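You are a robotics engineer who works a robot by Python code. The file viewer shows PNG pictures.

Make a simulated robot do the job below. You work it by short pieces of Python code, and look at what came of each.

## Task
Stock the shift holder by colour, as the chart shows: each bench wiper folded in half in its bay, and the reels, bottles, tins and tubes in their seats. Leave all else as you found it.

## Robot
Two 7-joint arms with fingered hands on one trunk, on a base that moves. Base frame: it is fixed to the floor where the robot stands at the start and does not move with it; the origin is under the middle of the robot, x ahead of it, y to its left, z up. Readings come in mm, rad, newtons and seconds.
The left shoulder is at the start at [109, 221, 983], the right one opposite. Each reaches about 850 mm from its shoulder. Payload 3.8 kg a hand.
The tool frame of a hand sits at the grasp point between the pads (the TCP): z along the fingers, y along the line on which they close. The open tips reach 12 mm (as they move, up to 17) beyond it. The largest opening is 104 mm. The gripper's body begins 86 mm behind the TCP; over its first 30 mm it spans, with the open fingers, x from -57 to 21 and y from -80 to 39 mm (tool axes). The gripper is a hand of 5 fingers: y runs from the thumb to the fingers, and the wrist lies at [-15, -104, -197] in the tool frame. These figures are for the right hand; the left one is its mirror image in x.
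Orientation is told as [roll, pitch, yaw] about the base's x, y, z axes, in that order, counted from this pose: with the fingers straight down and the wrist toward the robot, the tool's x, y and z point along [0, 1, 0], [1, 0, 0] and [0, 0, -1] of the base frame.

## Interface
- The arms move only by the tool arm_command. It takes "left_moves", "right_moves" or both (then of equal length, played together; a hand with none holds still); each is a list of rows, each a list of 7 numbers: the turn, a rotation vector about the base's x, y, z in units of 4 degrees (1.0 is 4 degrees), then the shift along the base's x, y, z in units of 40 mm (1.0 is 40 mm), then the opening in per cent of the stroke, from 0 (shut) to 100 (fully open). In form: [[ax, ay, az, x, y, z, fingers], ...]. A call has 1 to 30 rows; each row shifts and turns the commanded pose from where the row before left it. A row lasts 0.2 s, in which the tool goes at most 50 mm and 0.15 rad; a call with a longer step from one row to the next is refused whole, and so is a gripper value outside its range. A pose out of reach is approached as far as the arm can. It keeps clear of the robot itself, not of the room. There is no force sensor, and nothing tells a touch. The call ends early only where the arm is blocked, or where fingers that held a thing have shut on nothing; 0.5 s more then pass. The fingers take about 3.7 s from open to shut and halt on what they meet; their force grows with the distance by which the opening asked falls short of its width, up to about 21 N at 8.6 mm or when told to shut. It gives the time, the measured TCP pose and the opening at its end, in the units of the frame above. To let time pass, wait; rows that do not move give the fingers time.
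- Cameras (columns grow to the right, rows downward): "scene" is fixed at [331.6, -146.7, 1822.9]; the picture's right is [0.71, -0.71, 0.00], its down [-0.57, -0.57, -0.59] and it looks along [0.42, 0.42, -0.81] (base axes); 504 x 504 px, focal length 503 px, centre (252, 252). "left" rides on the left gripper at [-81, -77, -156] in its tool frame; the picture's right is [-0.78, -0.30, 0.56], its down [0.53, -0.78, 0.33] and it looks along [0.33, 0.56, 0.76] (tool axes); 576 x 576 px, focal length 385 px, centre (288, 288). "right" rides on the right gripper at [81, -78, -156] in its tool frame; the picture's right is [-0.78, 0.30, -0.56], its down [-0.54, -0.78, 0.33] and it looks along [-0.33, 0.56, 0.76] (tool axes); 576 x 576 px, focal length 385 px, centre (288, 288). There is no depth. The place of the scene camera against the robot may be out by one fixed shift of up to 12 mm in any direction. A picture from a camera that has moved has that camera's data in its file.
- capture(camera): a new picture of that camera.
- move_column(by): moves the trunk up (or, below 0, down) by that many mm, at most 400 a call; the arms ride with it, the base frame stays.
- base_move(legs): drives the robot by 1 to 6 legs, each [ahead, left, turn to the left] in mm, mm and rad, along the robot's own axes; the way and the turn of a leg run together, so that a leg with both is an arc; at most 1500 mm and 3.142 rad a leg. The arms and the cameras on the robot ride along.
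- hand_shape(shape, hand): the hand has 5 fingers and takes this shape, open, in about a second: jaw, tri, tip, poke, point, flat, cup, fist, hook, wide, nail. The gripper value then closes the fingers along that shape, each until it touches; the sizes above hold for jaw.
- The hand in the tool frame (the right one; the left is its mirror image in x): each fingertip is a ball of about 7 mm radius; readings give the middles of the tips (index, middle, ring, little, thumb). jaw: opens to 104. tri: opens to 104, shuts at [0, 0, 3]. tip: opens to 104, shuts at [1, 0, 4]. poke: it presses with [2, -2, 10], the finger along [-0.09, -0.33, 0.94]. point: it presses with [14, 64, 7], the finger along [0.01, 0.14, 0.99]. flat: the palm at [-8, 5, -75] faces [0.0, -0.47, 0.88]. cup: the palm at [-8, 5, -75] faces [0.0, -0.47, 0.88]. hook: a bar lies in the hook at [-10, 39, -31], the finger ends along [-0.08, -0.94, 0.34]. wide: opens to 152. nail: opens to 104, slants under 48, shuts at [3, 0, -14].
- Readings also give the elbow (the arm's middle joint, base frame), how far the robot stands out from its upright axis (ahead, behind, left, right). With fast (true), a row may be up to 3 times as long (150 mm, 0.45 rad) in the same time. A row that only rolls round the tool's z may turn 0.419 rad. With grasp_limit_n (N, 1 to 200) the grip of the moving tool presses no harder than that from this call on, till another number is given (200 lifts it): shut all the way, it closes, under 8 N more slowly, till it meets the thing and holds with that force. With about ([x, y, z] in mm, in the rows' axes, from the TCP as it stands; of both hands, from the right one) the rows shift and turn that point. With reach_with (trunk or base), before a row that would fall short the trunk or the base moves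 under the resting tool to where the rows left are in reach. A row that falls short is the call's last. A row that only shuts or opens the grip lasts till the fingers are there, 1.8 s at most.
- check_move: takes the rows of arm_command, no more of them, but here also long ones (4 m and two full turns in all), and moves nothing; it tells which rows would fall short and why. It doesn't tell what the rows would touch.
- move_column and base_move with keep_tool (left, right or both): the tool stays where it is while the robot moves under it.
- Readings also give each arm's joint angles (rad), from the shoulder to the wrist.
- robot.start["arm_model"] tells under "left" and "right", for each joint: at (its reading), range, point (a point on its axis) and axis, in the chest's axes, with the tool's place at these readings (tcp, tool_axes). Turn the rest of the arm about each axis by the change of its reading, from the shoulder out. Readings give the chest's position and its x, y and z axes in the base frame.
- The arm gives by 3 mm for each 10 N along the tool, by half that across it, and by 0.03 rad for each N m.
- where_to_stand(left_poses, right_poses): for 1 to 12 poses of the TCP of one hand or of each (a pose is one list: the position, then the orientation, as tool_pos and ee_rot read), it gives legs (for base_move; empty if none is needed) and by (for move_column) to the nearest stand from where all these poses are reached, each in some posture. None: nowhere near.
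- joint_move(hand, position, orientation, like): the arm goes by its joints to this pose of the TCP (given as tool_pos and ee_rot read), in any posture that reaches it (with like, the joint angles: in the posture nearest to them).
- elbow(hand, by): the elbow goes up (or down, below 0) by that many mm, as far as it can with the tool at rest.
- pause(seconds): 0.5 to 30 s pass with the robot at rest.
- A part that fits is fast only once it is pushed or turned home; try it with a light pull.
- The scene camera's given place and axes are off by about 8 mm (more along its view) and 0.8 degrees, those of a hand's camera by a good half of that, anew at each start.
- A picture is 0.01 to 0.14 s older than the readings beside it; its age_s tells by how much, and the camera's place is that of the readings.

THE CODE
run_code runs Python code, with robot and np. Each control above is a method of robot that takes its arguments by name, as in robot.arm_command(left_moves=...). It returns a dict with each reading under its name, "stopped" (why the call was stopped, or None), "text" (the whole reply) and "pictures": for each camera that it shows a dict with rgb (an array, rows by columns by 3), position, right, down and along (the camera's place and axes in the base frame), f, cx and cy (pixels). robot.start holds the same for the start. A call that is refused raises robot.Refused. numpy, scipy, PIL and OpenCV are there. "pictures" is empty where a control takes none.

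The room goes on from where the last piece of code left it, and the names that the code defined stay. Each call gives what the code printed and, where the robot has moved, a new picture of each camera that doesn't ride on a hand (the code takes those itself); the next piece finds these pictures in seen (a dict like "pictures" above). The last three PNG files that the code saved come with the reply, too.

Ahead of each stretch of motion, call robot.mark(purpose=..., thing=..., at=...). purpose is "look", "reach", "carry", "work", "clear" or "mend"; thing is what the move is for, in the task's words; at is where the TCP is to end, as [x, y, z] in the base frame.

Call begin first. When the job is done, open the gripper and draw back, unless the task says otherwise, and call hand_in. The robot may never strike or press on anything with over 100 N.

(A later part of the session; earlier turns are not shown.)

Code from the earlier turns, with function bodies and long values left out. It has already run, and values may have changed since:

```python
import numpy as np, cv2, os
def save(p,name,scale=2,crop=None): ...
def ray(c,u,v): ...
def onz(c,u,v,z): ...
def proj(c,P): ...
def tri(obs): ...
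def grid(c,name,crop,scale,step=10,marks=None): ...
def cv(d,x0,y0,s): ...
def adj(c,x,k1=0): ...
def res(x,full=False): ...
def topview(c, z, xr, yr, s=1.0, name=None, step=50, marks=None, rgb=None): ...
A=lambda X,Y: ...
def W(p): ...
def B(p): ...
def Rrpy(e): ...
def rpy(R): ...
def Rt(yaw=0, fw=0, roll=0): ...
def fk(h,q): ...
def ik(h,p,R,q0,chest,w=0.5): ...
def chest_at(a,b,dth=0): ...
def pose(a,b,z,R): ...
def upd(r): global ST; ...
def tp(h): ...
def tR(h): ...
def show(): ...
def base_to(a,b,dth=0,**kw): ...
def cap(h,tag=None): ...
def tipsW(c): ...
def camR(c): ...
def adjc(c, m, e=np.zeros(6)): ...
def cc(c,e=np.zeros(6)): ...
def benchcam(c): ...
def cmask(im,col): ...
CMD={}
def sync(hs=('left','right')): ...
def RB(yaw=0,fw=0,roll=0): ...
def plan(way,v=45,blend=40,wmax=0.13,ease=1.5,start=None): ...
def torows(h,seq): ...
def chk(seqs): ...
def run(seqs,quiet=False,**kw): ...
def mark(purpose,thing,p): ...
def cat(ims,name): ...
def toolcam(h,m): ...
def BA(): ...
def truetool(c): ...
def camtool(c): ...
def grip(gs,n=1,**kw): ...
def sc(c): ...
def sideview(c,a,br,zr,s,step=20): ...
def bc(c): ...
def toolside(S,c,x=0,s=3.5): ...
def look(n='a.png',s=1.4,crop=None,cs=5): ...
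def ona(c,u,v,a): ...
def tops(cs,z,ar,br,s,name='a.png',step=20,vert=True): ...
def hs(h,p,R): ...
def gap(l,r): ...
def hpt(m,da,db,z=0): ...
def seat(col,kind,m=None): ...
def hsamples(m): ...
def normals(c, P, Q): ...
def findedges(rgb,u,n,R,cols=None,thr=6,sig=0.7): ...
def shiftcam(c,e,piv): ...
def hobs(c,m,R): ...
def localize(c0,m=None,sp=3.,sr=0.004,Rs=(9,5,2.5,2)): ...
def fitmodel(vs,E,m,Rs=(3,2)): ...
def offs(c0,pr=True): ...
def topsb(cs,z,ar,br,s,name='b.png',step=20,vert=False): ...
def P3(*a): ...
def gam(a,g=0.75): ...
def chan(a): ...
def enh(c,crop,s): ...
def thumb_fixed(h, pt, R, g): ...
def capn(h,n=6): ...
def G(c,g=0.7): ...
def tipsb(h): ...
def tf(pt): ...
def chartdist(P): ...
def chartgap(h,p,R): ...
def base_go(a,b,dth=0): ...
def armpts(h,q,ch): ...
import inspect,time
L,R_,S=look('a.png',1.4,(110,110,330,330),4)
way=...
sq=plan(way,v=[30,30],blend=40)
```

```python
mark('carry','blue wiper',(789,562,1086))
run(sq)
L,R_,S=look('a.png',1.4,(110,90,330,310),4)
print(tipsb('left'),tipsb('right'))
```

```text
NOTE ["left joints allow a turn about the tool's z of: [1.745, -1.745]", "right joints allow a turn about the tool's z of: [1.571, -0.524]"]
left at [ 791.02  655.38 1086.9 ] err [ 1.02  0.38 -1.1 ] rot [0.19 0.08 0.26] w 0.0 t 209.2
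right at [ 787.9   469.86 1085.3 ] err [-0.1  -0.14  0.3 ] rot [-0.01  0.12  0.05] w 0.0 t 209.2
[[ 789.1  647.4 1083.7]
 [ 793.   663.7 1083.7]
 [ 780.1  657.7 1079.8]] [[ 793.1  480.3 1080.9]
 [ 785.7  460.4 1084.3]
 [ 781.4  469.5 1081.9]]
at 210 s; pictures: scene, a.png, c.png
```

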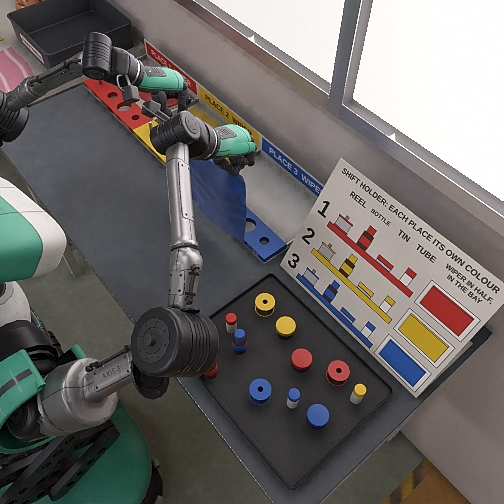

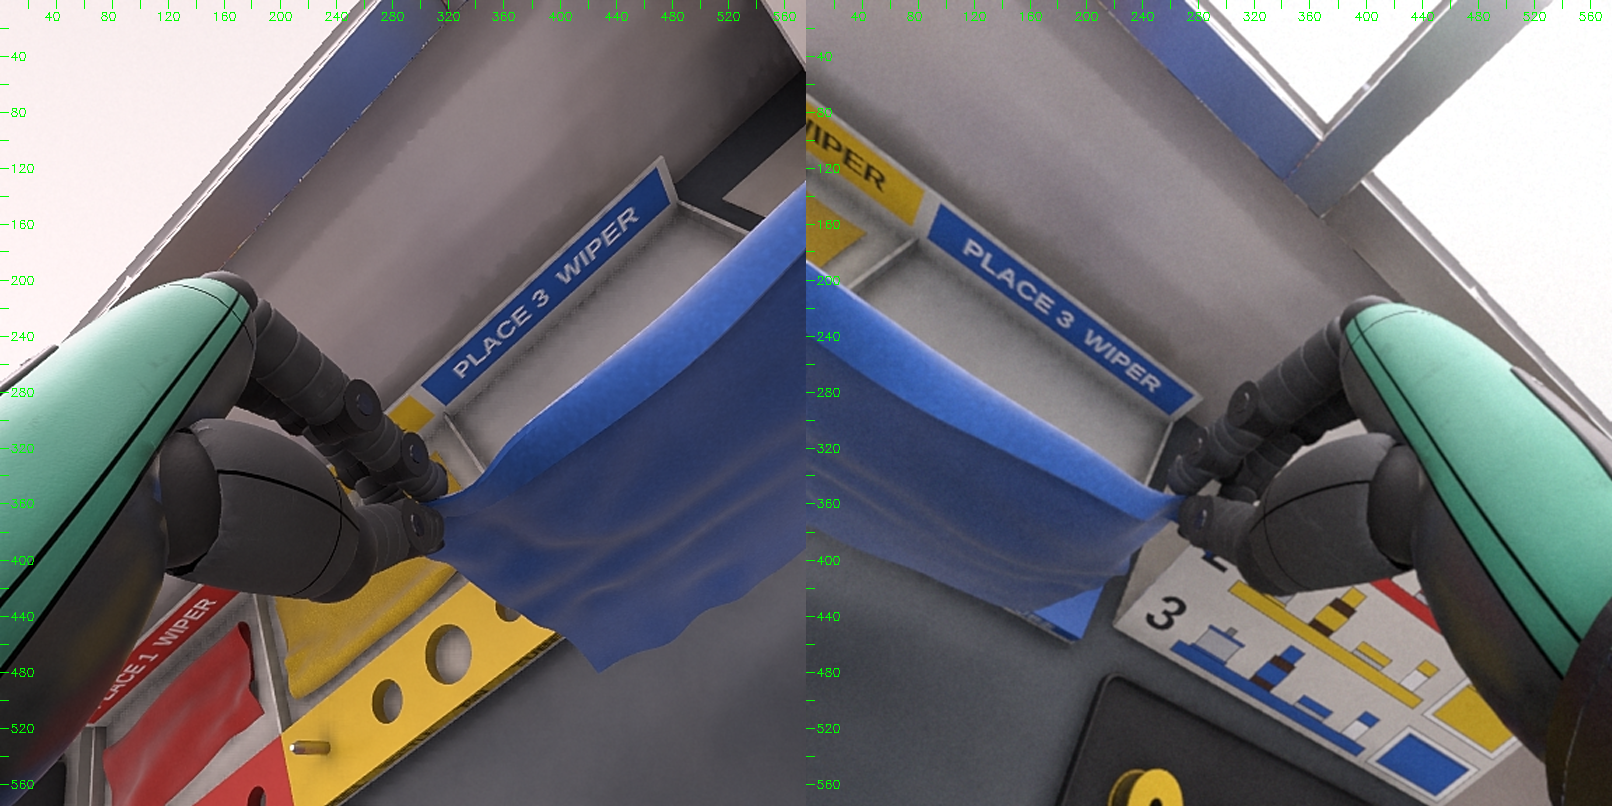

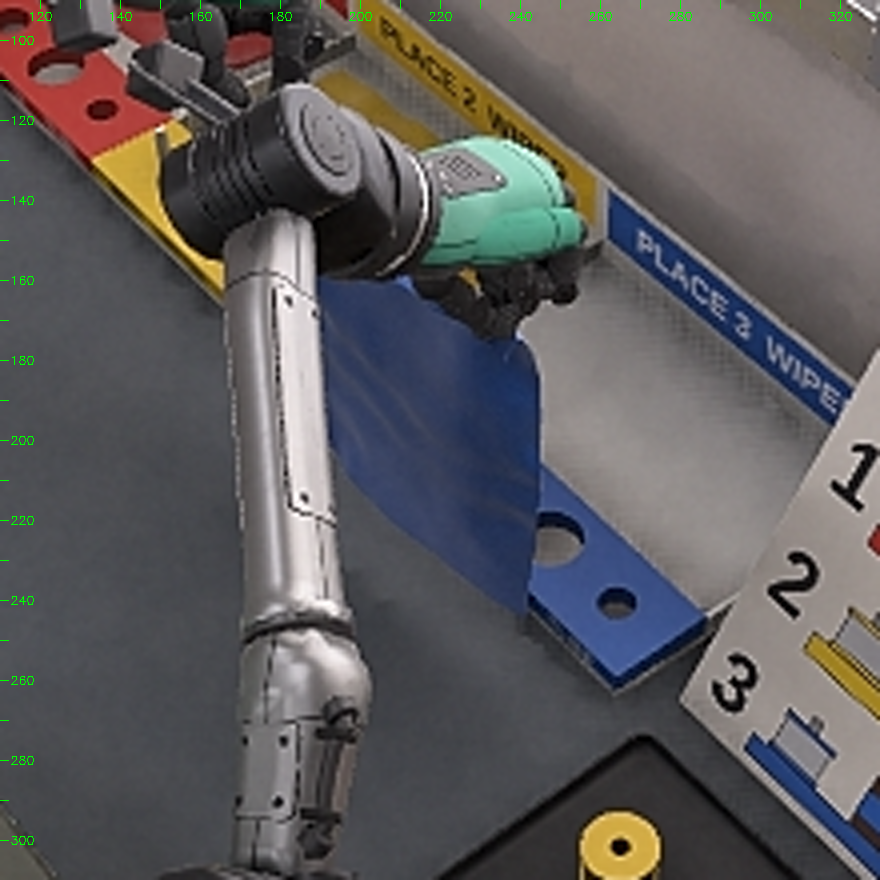

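```python
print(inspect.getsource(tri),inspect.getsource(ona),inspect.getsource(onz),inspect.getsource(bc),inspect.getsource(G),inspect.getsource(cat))
L=capn('left',4);R_=capn('right',4);S=capn('scene',4)
cat([grid(G(L,0.7),'a.png',(280,100,576,500),2.5,10),grid(G(R_,0.7),'a.png',(0,100,296,500),2.5,10)],'a.png')
grid(G(S,0.7),'c.png',(170,150,270,260),8,5)
```

```text
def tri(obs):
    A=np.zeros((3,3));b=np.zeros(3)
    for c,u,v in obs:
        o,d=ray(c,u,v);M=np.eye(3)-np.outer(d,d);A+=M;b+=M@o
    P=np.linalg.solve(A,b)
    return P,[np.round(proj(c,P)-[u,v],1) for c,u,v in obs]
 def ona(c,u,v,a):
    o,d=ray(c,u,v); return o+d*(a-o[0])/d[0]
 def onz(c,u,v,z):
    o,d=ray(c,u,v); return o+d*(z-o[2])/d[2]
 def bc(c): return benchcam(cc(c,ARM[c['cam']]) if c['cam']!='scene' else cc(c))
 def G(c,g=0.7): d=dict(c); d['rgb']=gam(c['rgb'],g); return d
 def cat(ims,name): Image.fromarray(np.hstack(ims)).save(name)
at 212 s; pictures: a.png, c.png
```

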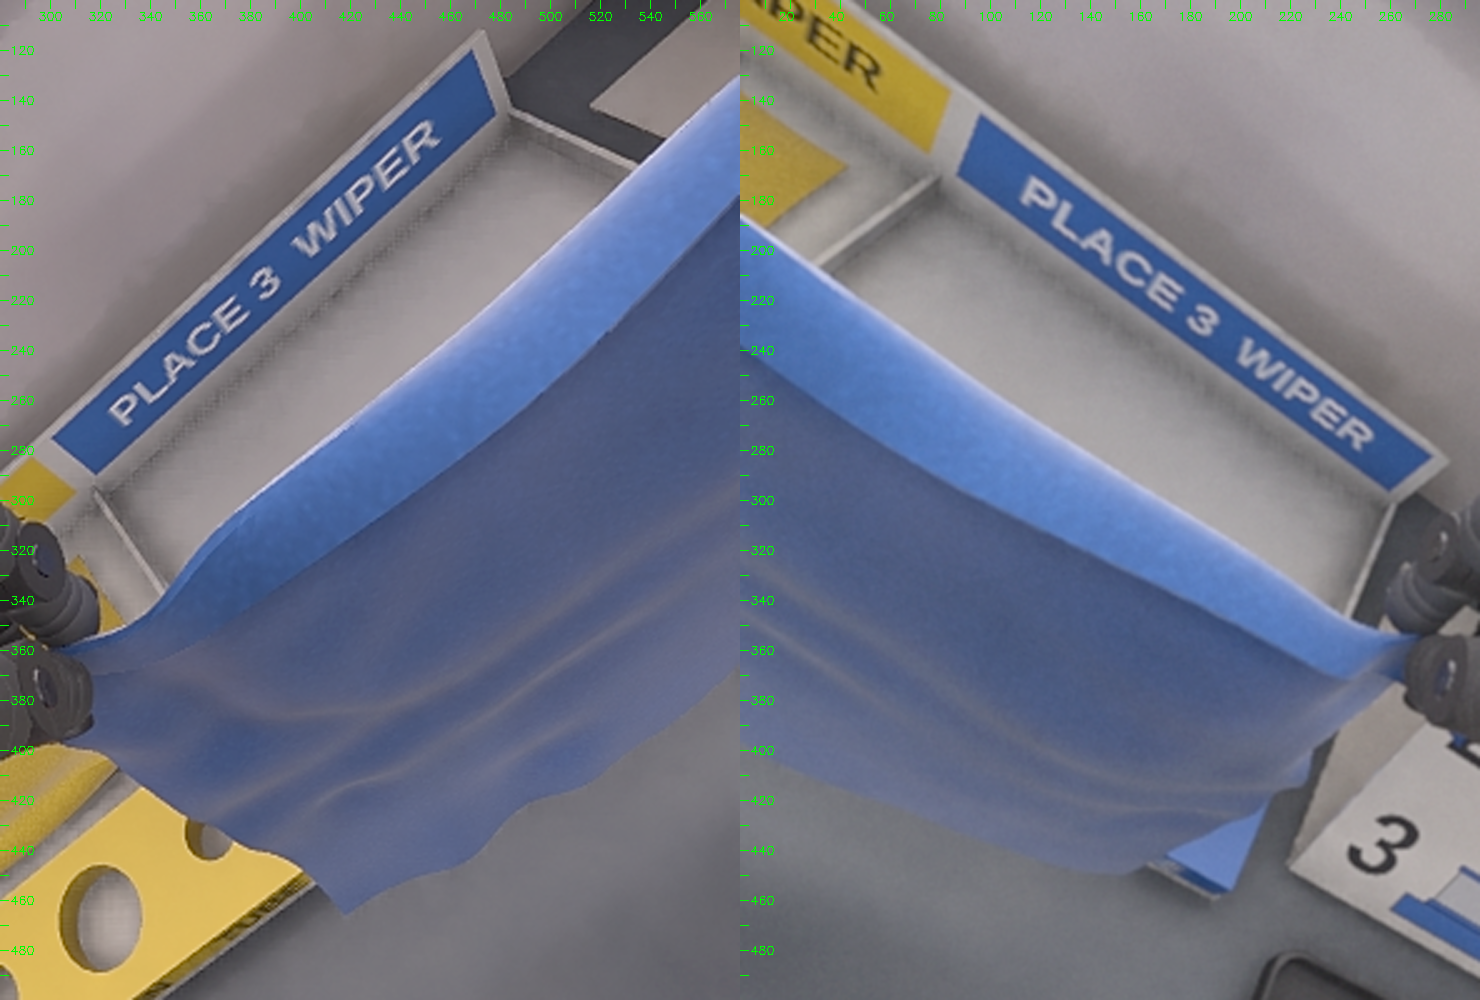

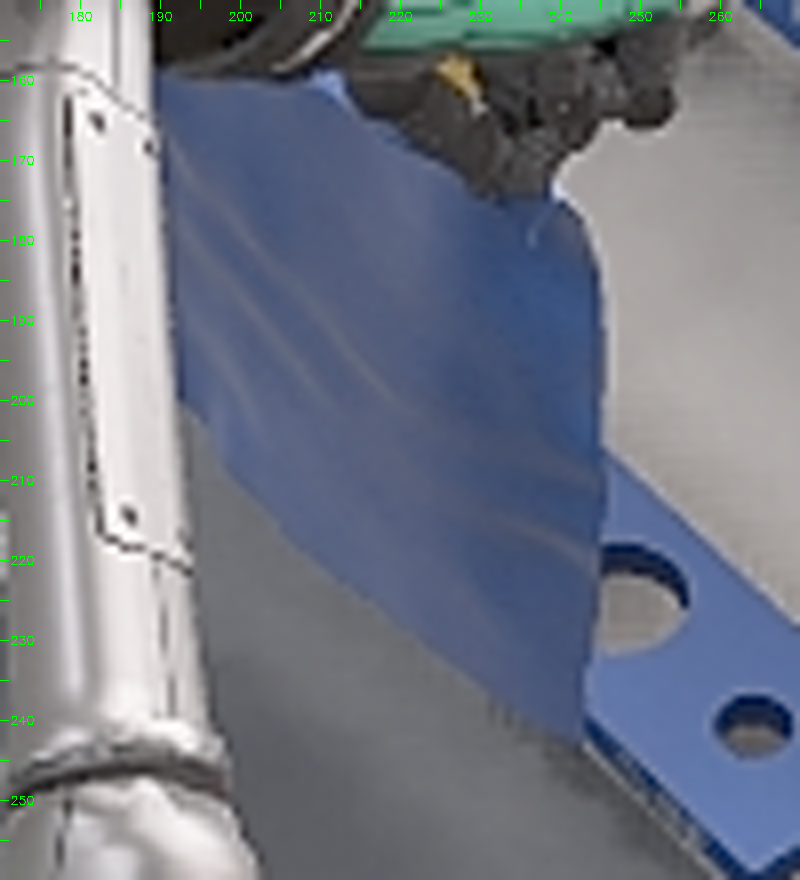

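```python
cL,cR,cS=bc(L),bc(R_),bc(S)
print(tri([(cR,156,449),(cS,242.5,243)]))
for z in (850,860,870,880): print(z,'LBcorner',onz(cL,418,465,z),'hemL',onz(cL,470,445,z),onz(cL,520,410,z),onz(cL,574,370,z),'hemR',onz(cR,20,407,z),onz(cR,80,428,z),'S',onz(cS,197,208,z),onz(cS,220,227,z))
print('top flap', [ona(cL,u,v,a) for (u,v,a) in [(524,232,778),(524,232,785),(400,318,778)]],[ona(cR,u,v,a) for (u,v,a) in [(90,296,778),(90,296,785)]])
```

```text
(array([794.32, 445.75, 851.87]), [array([-0.5,  0.6]), array([ 0.2, -0.1])])
850 LBcorner [787.45 692.47 850.  ] hemL [775.97 644.6  850.  ] [775.15 594.28 850.  ] [775.58 542.12 850.  ] hemR [775.74 561.81 850.  ] [782.09 513.21 850.  ] S [775.26 602.73 850.  ] [782.76 518.75 850.  ]
860 LBcorner [784.46 690.01 860.  ] hemL [773.29 643.44 860.  ] [772.49 594.46 860.  ] [772.91 543.71 860.  ] hemR [773.18 561.3  860.  ] [779.35 513.98 860.  ] S [770.76 595.3  860.  ] [778.18 512.2  860.  ]
870 LBcorner [781.47 687.56 870.  ] hemL [770.61 642.27 870.  ] [769.84 594.65 870.  ] [770.24 545.31 870.  ] hemR [770.61 560.79 870.  ] [776.62 514.75 870.  ] S [766.26 587.87 870.  ] [773.6  505.64 870.  ]
880 LBcorner [778.48 685.11 880.  ] hemL [767.93 641.1  880.  ] [767.18 594.84 880.  ] [767.57 546.9  880.  ] hemR [768.04 560.27 880.  ] [773.88 515.52 880.  ] S [761.76 580.43 880.  ] [769.03 499.09 880.  ]
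top flap [array([ 778.  ,  542.13, 1052.45]), array([ 785.  ,  538.05, 1040.79]), array([ 778.  ,  608.66, 1064.14])] [array([ 778.  ,  558.63, 1053.41]), array([ 785.  ,  559.77, 1041.05])]
at 212 s; pictures: none, as the robot has not moved
```

```python
def both(a,z,fw,g=0,bl=630,br=445,yl=-12,yr=4,da=1.5,dz=1.5):
    return ((a+da,bl,z+dz),RB(yl,fw,0),g),((a-da*0,br,z-dz),RB(yr,fw,0),g)
def wayof(ws): return {'left':[w[0] for w in ws],'right':[w[1] for w in ws]}
ws=[both(815,1106,11,bl=640,br=455),both(912,1106,17),both(914,1042,17)]
sq=plan(wayof(ws),v=[22,22,18],blend=15)
chk(sq)
ws2=ws+[both(1028,918,22),both(990,905,16),both(955,880,9),both(938,845,3),both(935,825,1)]
sq2=plan(wayof(ws2),v=30,blend=15); chk(sq2)
print([(float(gap(sq2['left'][i],sq2['right'][i])[0]),chartgap('right',*sq2['right'][i][:2])[0]) for i in range(len(sq2['left']))])
```

```text
11 rows: every row is in reach
left fingertips at the last pose, as now bent (base frame): [[974.0, 523.0, 1040.0], [980.0, 540.0, 1039.0], [961.0, 563.0, 1105.0], [963.0, 575.0, 1109.0], [967.0, 535.0, 1036.0]]
right fingertips at the last pose, as now bent (base frame): [[962.0, 356.0, 1037.0], [952.0, 339.0, 1039.0], [931.0, 323.0, 1101.0], [927.0, 312.0, 1106.0], [949.0, 348.0, 1035.0]]
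18 rows: every row is in reach
left fingertips at the last pose, as now bent (base frame): [[993.0, 521.0, 823.0], [1000.0, 538.0, 822.0], [999.0, 555.0, 892.0], [1002.0, 567.0, 897.0], [986.0, 533.0, 822.0]]
right fingertips at the last pose, as now bent (base frame): [[981.0, 354.0, 819.0], [972.0, 336.0, 823.0], [970.0, 321.0, 889.0], [967.0, 309.0, 894.0], [969.0, 346.0, 820.0]]
[(19.7, 195.3), (20.8, 180.4), (22.1, 157.8), (23.3, 136.1), (24.4, 116.2), (24.7, 97.5), (24.7, 85.5), (25.1, 70.6), (25.7, 51.1), (26.2, 34.3), (26.7, 26.0), (27.2, 22.9), (26.4, 20.1), (23.6, 23.5), (20.4, 26.7), (17.0, 25.9), (14.4, 23.4), (13.6, 22.6)]
at 212 s; pictures: scene
```

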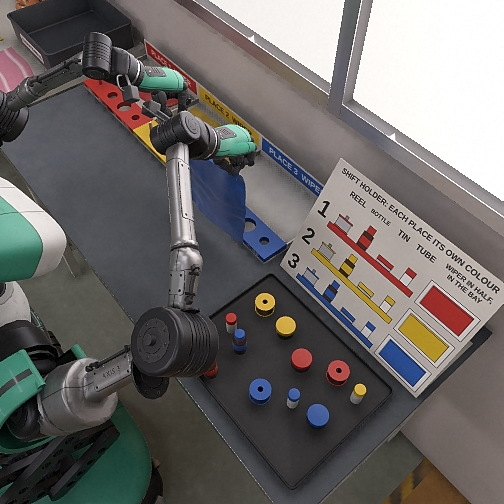

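```python
ws=[both(812,1107,11,bl=642,br=457),both(914,1107,15),both(915,1062,15)]
sq=plan(wayof(ws),v=[20,20,16],blend=12)
chk(sq)
mark('carry','blue wiper',(915,537,1062))
run(sq)
time.sleep(0.8)
L,R_,S=look('a.png',1.4,(170,90,350,270),5)
print(tipsb('left'),tipsb('right'))
```

```text
11 rows: every row is in reach
left fingertips at the last pose, as now bent (base frame): [[974.0, 523.0, 1060.0], [981.0, 540.0, 1059.0], [964.0, 562.0, 1126.0], [966.0, 574.0, 1130.0], [967.0, 535.0, 1056.0]]
right fingertips at the last pose, as now bent (base frame): [[963.0, 356.0, 1057.0], [953.0, 339.0, 1059.0], [935.0, 323.0, 1122.0], [931.0, 311.0, 1127.0], [950.0, 348.0, 1056.0]]
NOTE ["left joints allow a turn about the tool's z of: [0.873, -1.047]", "right joints allow a turn about the tool's z of: [1.047, -0.349]"]
left at [ 916.87  629.57 1063.6 ] err [ 0.37 -0.43  0.1 ] rot [-0.   -0.01 -0.05] w 0.0 t 215.2
right at [ 915.05  445.09 1060.3 ] err [ 0.05  0.09 -0.2 ] rot [-0.13  0.21  0.13] w 0.0 t 215.2
[[ 915.3  621.5 1060.4]
 [ 919.3  637.7 1060.5]
 [ 905.3  631.9 1056.2]] [[ 920.7  455.5 1056.5]
 [ 913.   435.6 1059.1]
 [ 908.9  444.7 1056.3]]
at 216 s; pictures: scene, a.png, c.png
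```

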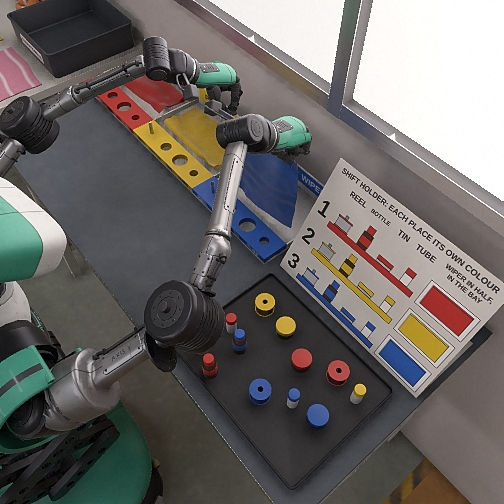

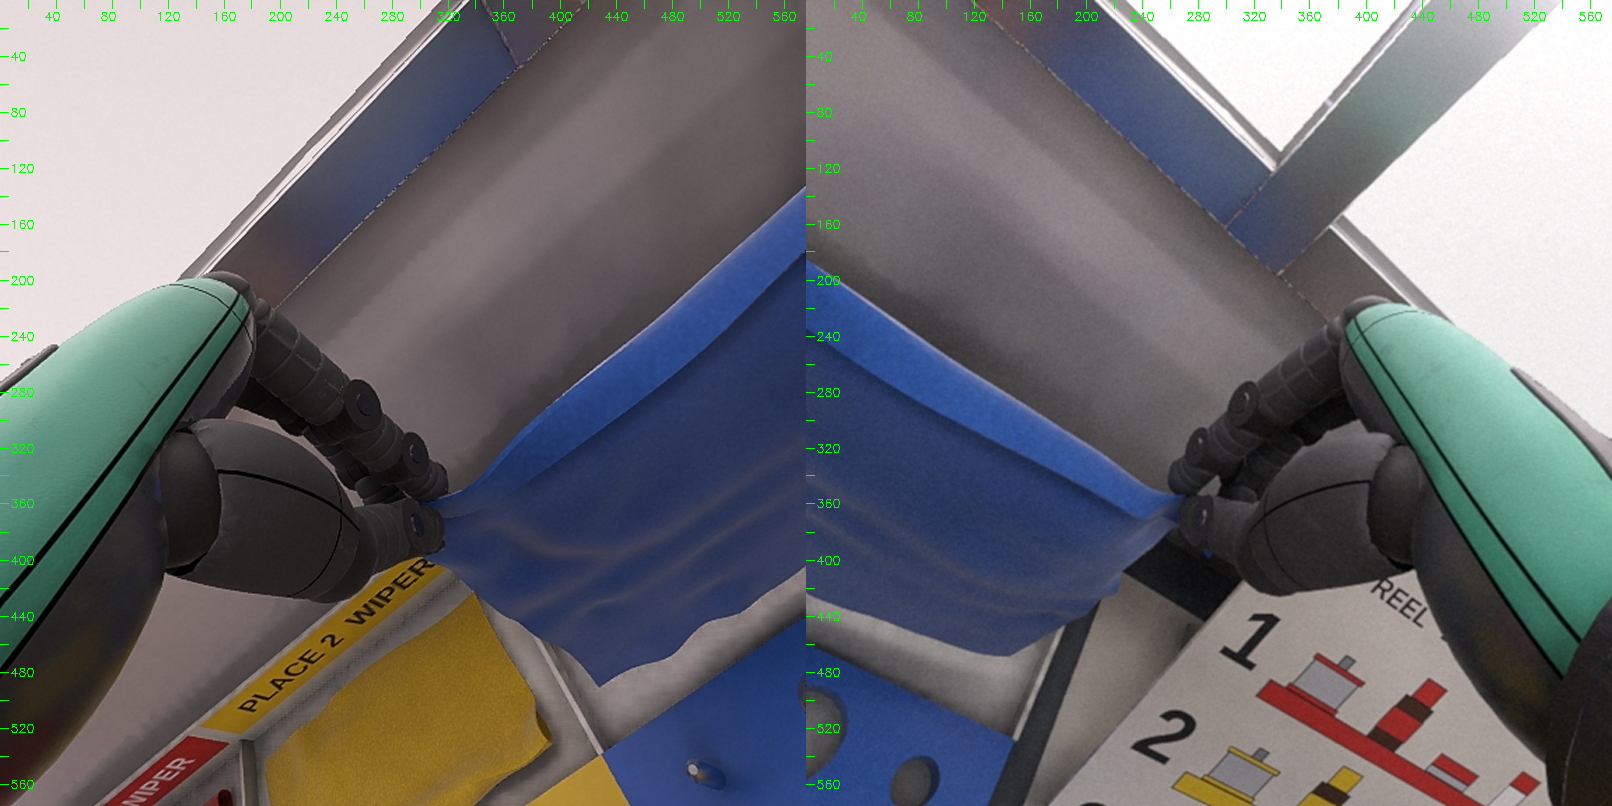

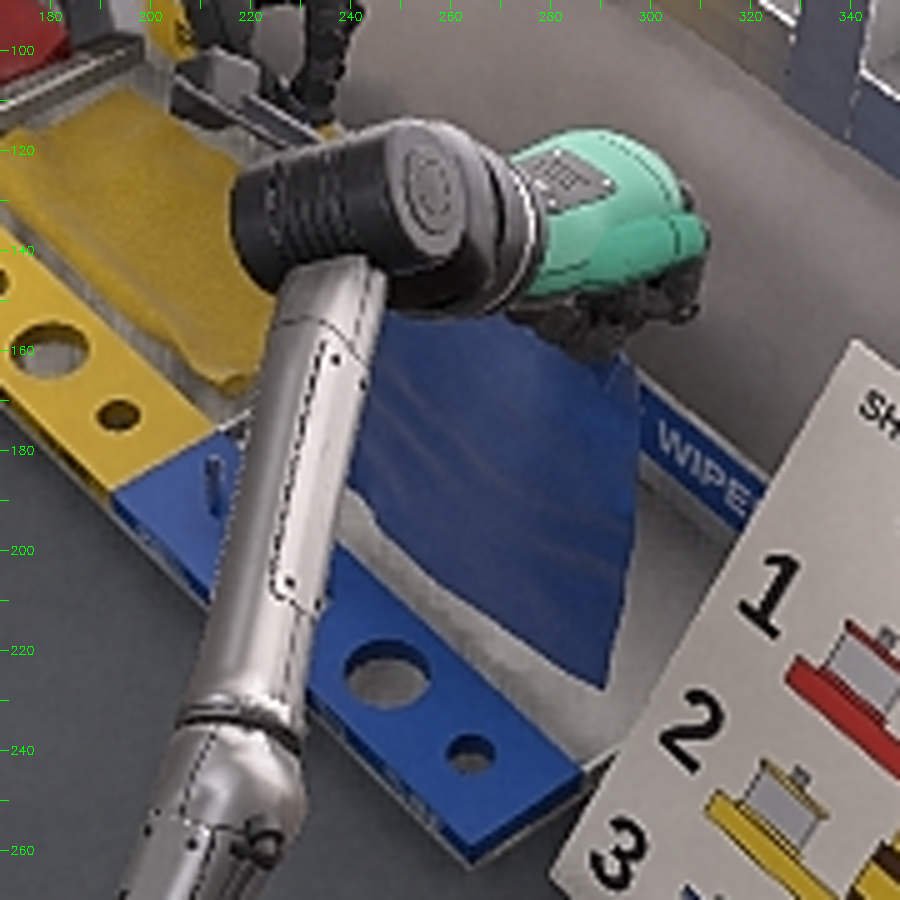

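```python
cL,cR,cS=bc(L),bc(R_),bc(S)
print(tri([(cR,(1012-806)/1.4,656/1.4),(cS,291,227.8)]))
for z in (826,830): print(z,'LBcorner',onz(cL,600/1.4,686/1.4,z),'hemL',onz(cL,670/1.4,657/1.4,z),onz(cL,740/1.4,614/1.4,z),onz(cL,800/1.4,571/1.4,z),'hemR',onz(cR,10,432,z),onz(cR,80,450,z),'S',onz(cS,245,194,z),onz(cS,260,208,z))
```

```text
(array([928.57, 421.02, 826.39]), [array([ 0.2, -0.2]), array([-0.1,  0.1])])
826 LBcorner [917.   665.66 826.  ] hemL [908.04 620.7  826.  ] [905.42 574.4  826.  ] [905.71 534.61 826.  ] hemR [907.26 532.17 826.  ] [917.74 479.84 826.  ] S [911.67 580.6  826.  ] [911.03 519.2  826.  ]
830 LBcorner [915.58 664.71 830.  ] hemL [906.72 620.25 830.  ] [904.13 574.47 830.  ] [904.42 535.12 830.  ] hemR [905.99 532.   830.  ] [916.36 480.24 830.  ] S [909.36 577.79 830.  ] [908.72 516.64 830.  ]
at 216 s; pictures: none, as the robot has not moved
```

```python
ws=[both(911,1041,15),both(930,1026,16),both(1026,922,22)]
sq=plan(wayof(ws),v=[12,12,18],blend=8)
chk(sq)
mark('work','blue wiper',(1026,537,922))
run(sq)
time.sleep(0.5)
L,R_,S=look('a.png',1.4,(190,110,370,290),5)
print(tipsb('left'),tipsb('right'))
```

```text
13 rows: every row is in reach
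left fingertips at the last pose, as now bent (base frame): [[1085.0, 511.0, 920.0], [1092.0, 528.0, 920.0], [1067.0, 553.0, 983.0], [1068.0, 565.0, 987.0], [1077.0, 523.0, 915.0]]
right fingertips at the last pose, as now bent (base frame): [[1073.0, 344.0, 918.0], [1063.0, 327.0, 919.0], [1037.0, 312.0, 979.0], [1033.0, 300.0, 983.0], [1061.0, 336.0, 915.0]]
NOTE ["left joints allow a turn about the tool's z of: [0.175, -0.698]", "right joints allow a turn about the tool's z of: [0.698, -0.175]"]
left at [1027.62  629.03  923.6 ] err [ 0.12 -0.97  0.1 ] rot [ 0.15  0.2  -0.01] w 0.0 t 219.6
right at [1025.28  444.69  920.1 ] err [-0.72 -0.31 -0.4 ] rot [-0.26 -0.02  0.11] w 0.0 t 219.6
[[1026.4  620.9  920.4]
 [1030.4  637.1  920.6]
 [1017.   631.2  914.9]] [[1031.4  455.1  917.1]
 [1023.4  435.2  918.6]
 [1019.7  444.4  915.3]]
at 220 s; pictures: scene, a.png, c.png
```

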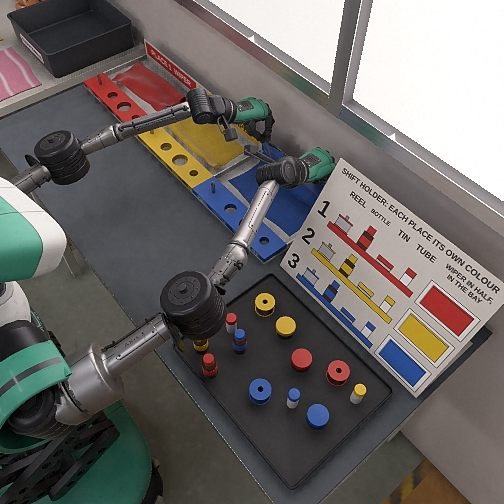

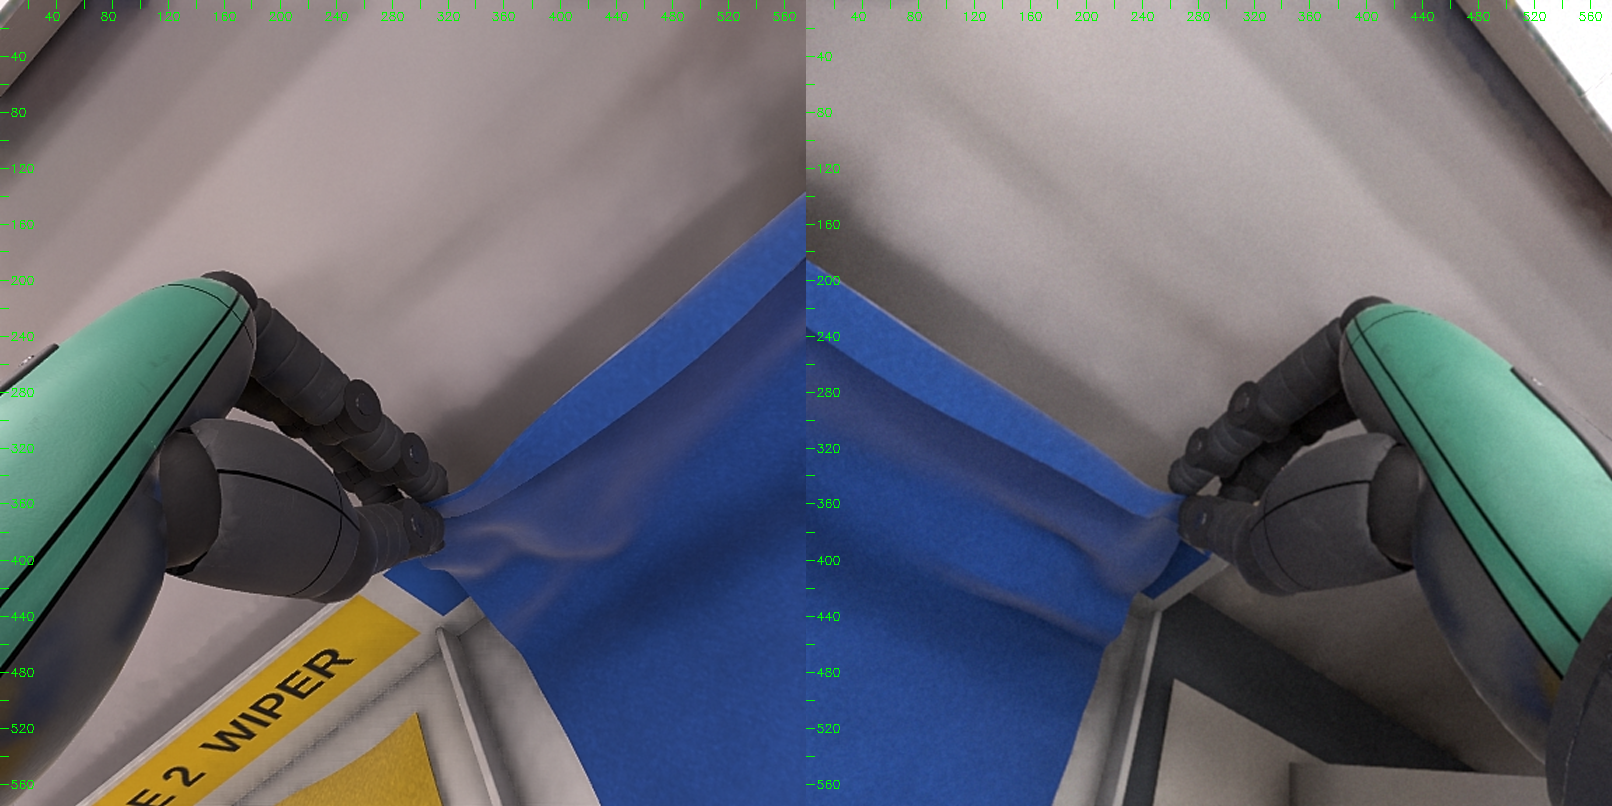

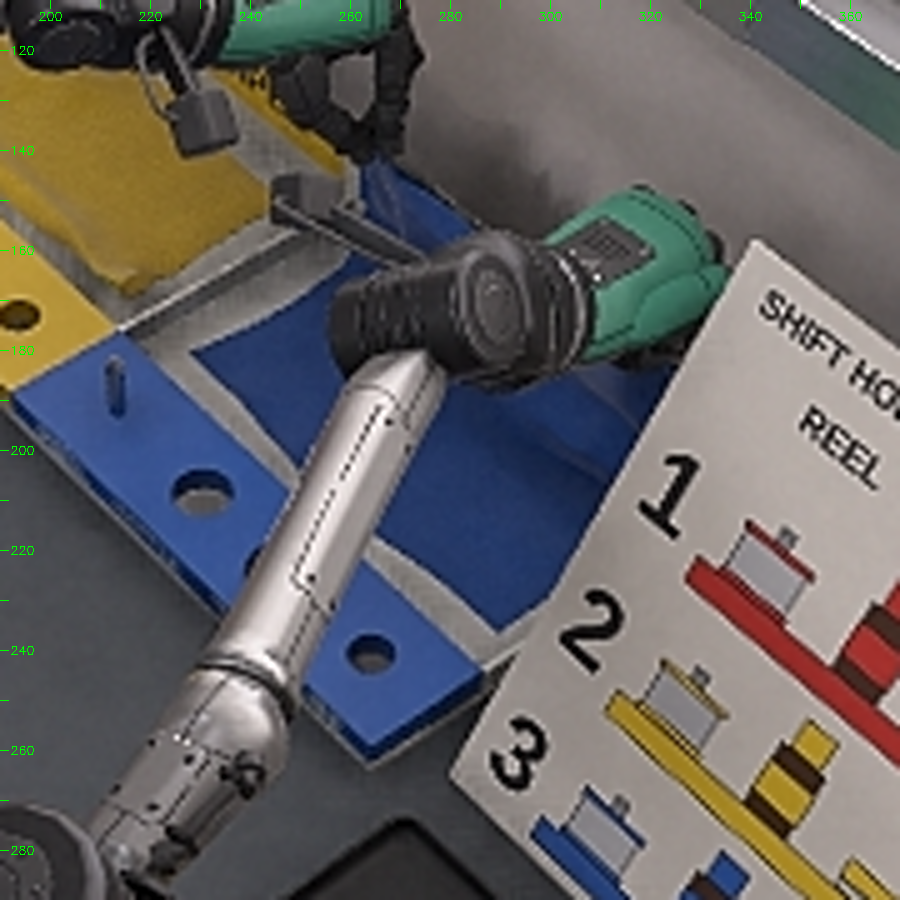

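```python
cL,cR,cS=bc(L),bc(R_),bc(S)
for uv in [(228,180.5),(237,191),(248,203),(265,217.5),(278,226),(289.5,236.5),(245,174),(299,230)]: print(uv,onz(cS,*uv,806))
for uv in [(600,804),(560,725),(527,657)]: print('L',onz(cL,uv[0]/1.4,uv[1]/1.4,806))
for uv in [(1053,804),(1085,715),(1103,652)]: print('R',onz(cR,(uv[0]-806)/1.4,uv[1]/1.4,806))
```

```text
(228, 180.5) [918.53 661.98 806.  ]
(237, 191) [913.42 616.49 806.  ]
(248, 203) [909.24 565.07 806.  ]
(265, 217.5) [911.8  499.35 806.  ]
(278, 226) [919.25 457.23 806.  ]
(289.5, 236.5) [919.33 413.81 806.  ]
(245, 174) [970.05 651.88 806.  ]
(299, 230) [951.95 413.98 806.  ]
L [964.66 654.57 806.  ]
L [993.71 655.19 806.  ]
L [1025.02  655.26  806.  ]
R [964.55 414.84 806.  ]
R [998.6  412.39 806.  ]
R [1027.97  412.56  806.  ]
at 220 s; pictures: none, as the robot has not moved
```

```python
kw=dict(bl=628,br=443)
ws=[both(1018,912,21,**kw),both(990,899,16,**kw),both(958,874,8,**kw),both(940,857,2,**kw)]
sq=plan(wayof(ws),v=15,blend=20)
chk(sq)
print([(float(gap(sq['left'][i],sq['right'][i])[0]),chartgap('right',*sq['right'][i][:2])[0]) for i in range(len(sq['left']))])
mark('work','blue wiper',(940,535,857))
run(sq)
time.sleep(0.3)
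L,R_,S=look('a.png',1.4,(190,110,370,290),5)
print(tipsb('left'),tipsb('right'))
```

```text
9 rows: every row is in reach
left fingertips at the last pose, as now bent (base frame): [[998.0, 518.0, 855.0], [1005.0, 535.0, 854.0], [1002.0, 553.0, 924.0], [1005.0, 565.0, 929.0], [989.0, 531.0, 854.0]]
right fingertips at the last pose, as now bent (base frame): [[986.0, 351.0, 851.0], [977.0, 334.0, 855.0], [973.0, 318.0, 921.0], [971.0, 306.0, 926.0], [974.0, 343.0, 853.0]]
[(27.4, 19.0), (26.5, 18.2), (25.1, 19.1), (23.5, 20.5), (21.7, 21.7), (19.7, 22.7), (17.5, 23.4), (15.2, 23.8), (14.4, 23.8)]
NOTE ["left joints allow a turn about the tool's z of: [0.698, -1.047]", "right joints allow a turn about the tool's z of: [0.873, -0.349]"]
left at [942.5  627.71 859.2 ] err [ 1.   -0.29  0.7 ] rot [0.05 0.22 0.06] w 0.0 t 222.5
right at [939.98 442.25 855.3 ] err [-0.02 -0.75 -0.2 ] rot [-0.16 -0.13 -0.01] w 0.0 t 222.5
[[940.2 619.8 856.1]
 [944.2 636.  856. ]
 [931.3 629.9 854.8]] [[944.7 452.6 850.2]
 [937.7 432.8 854.7]
 [933.1 441.9 852.7]]
at 223 s; pictures: scene, a.png, c.png
```

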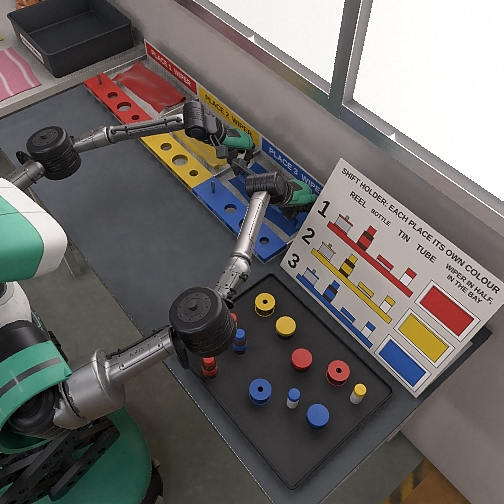

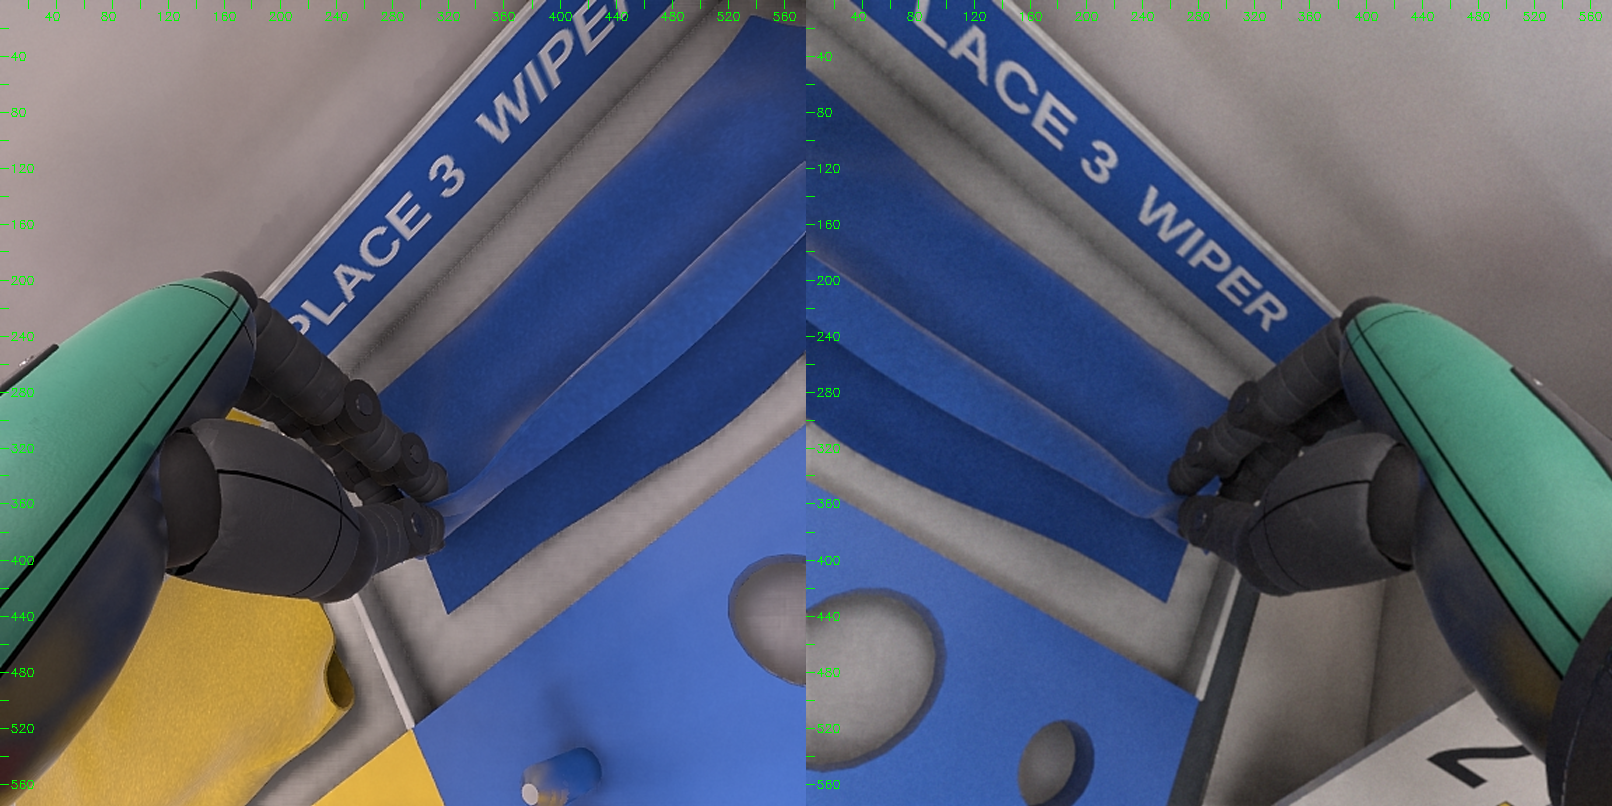

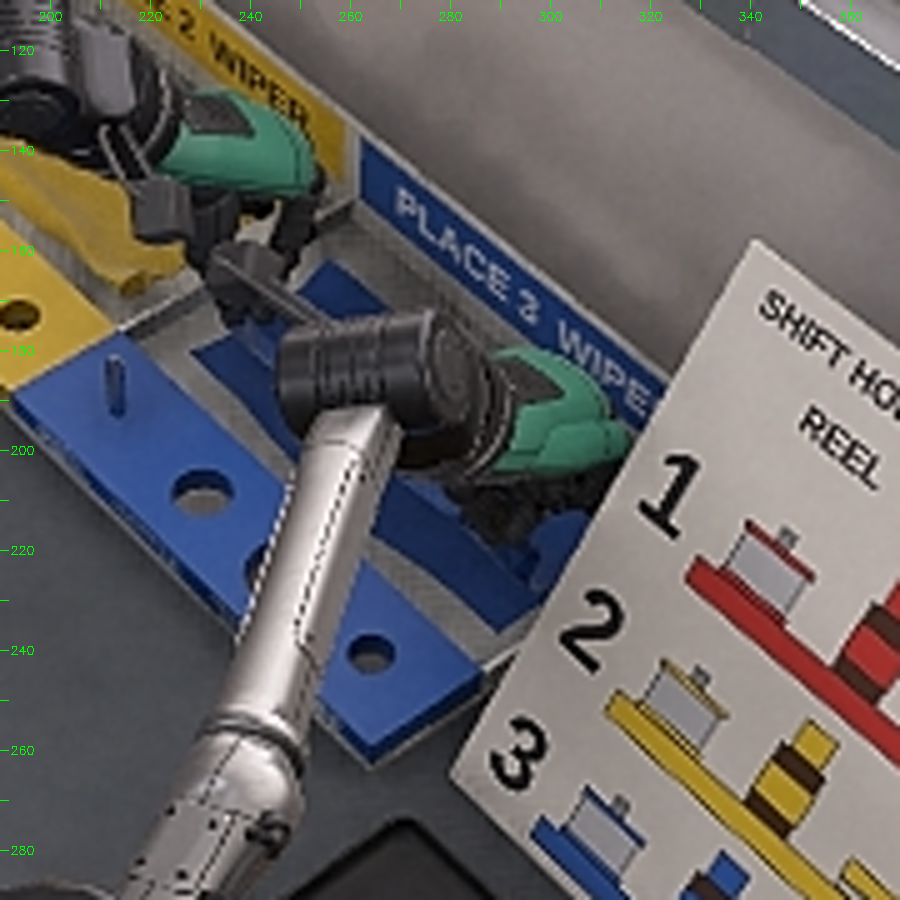

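```python
cL,eL,qL=localize(L);cR,eR,qR=localize(R_);cS=bc(S); print(eL,qL,eR,qR)
cL,cR=bc(L),bc(R_)
P=lambda c,u,v,z,off=0:onz(c,(u-off)/1.4,v/1.4,z).round(1)
print('bottom hem',[P(cL,u,v,806) for u,v in [(447,614),(540,540),(700,442),(800,358)]],[P(cR,u,v,806,806) for u,v in [(810,424),(960,508),(1166,602)]])
print('fold',[P(cL,u,v,812) for u,v in [(385,385),(520,262),(640,140),(750,15)]],[P(cR,u,v,812,806) for u,v in [(810,72),(1000,232),(1230,398)]])
# flap hem: intersect curves
def curve3d(ptsL,ptsR,bs):
    out=[]
    for b in bs:
        def planepts(c,pts,off):
            r=[]
            for z in (815,855):
                Q=np.array([onz(c,(u-off)/1.4,v/1.4,z) for u,v in pts]); o=np.argsort(Q[:,1]); pf=np.polyfit(Q[o,1],Q[o,0],min(2,len(pts)-1)); r.append((np.polyval(pf,b),z))
            return r
        out.append((b,planepts(cL,ptsL,0),planepts(cR,ptsR,806)))
    return out
for r in curve3d([(450,530),(560,440),(680,348),(800,235)],[(810,322),(950,412),(1100,494),(1165,522)],[480,535,590]): print('flap hem',r)
for r in curve3d([(470,480),(560,380),(680,272),(800,165)],[(810,252),(950,352),(1100,460),(1150,492)],[480,535,590]): print('ridge',r)
grid(G(S,0.6),'c.png',(220,150,320,250),9,5)
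```

```text
[ 0.26  1.11 -0.94 -0.01 -0.   -0.  ] (59, 0.12) [-0.6  -2.42  0.05 -0.02 -0.   -0.  ] (87, 0.22)
bottom hem [array([918.8, 661.3, 806. ]), array([917.9, 613.2, 806. ]), array([908.7, 548.3, 806. ]), array([909.4, 507.9, 806. ])] [array([908.7, 558.3, 806. ]), array([909.8, 504.5, 806. ]), array([919.2, 414.9, 806. ])]
fold [array([1025.1,  628.6,  812. ]), array([1020.3,  542. ,  812. ]), array([1021.9,  471. ,  812. ]), array([1028.6,  407.4,  812. ])] [array([1023.5,  649. ,  812. ]), array([1018.4,  559.3,  812. ]), array([1025.3,  425.8,  812. ])]
flap hem (480, [(np.float64(937.1177788293851), 815), (np.float64(918.5101358905118), 855)], [(np.float64(937.4677731015961), 815), (np.float64(920.0596276427443), 855)])
flap hem (535, [(np.float64(936.4286791192061), 815), (np.float64(917.135216263669), 855)], [(np.float64(933.7001263379639), 815), (np.float64(916.0883921771389), 855)])
flap hem (590, [(np.float64(937.951950437702), 815), (np.float64(918.5641961817539), 855)], [(np.float64(934.8577896190471), 815), (np.float64(918.3042472399754), 855)])
ridge (480, [(np.float64(958.3165693053306), 815), (np.float64(933.4310167871478), 855)], [(np.float64(952.3776288277494), 815), (np.float64(930.9407944785817), 855)])
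ridge (535, [(np.float64(958.5868109144453), 815), (np.float64(934.8185151991155), 855)], [(np.float64(953.5225646705796), 815), (np.float64(932.0527116835084), 855)])
ridge (590, [(np.float64(955.2529189570631), 815), (np.float64(931.6382316540875), 855)], [(np.float64(955.4663023494226), 815), (np.float64(934.1680701396109), 855)])
at 223 s; pictures: c.png
```

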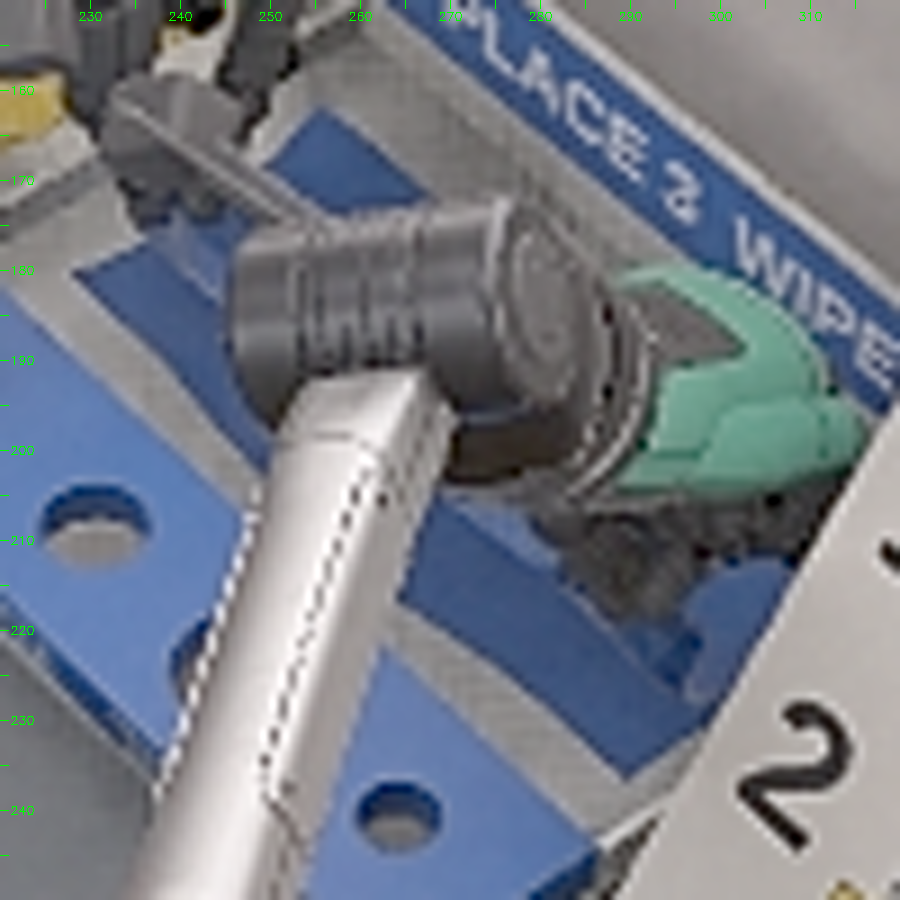

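```python
def onb(c,u,v,b):
    o,d=ray(c,u,v); return o+d*(b-o[1])/d[1]
for uv in [(242.5,243),(244.5,220),(245,210),(245.5,195),(243,178)]: print(uv,onb(cS,*uv,446).round(1))
L=capn('left',4);R_=capn('right',4)
cat([grid(G(L,0.6),'a.png',(220,0,576,460),2.2,10),grid(G(R_,0.6),'a.png',(0,0,356,460),2.2,10)],'a.png')
tops([G(L,0.6),G(R_,0.6)],808,(880,1060),(385,695),3,'b.png')
```

```text
(242.5, 243) [793.8 446.  851.4]
(244.5, 220) [799.7 446.  932.5]
(245, 210) [801.1 446.  965.9]
(245.5, 195) [ 802.2  446.  1013.6]
(243, 178) [ 795.5  446.  1068.9]
at 223 s; pictures: a.png, b.png
```

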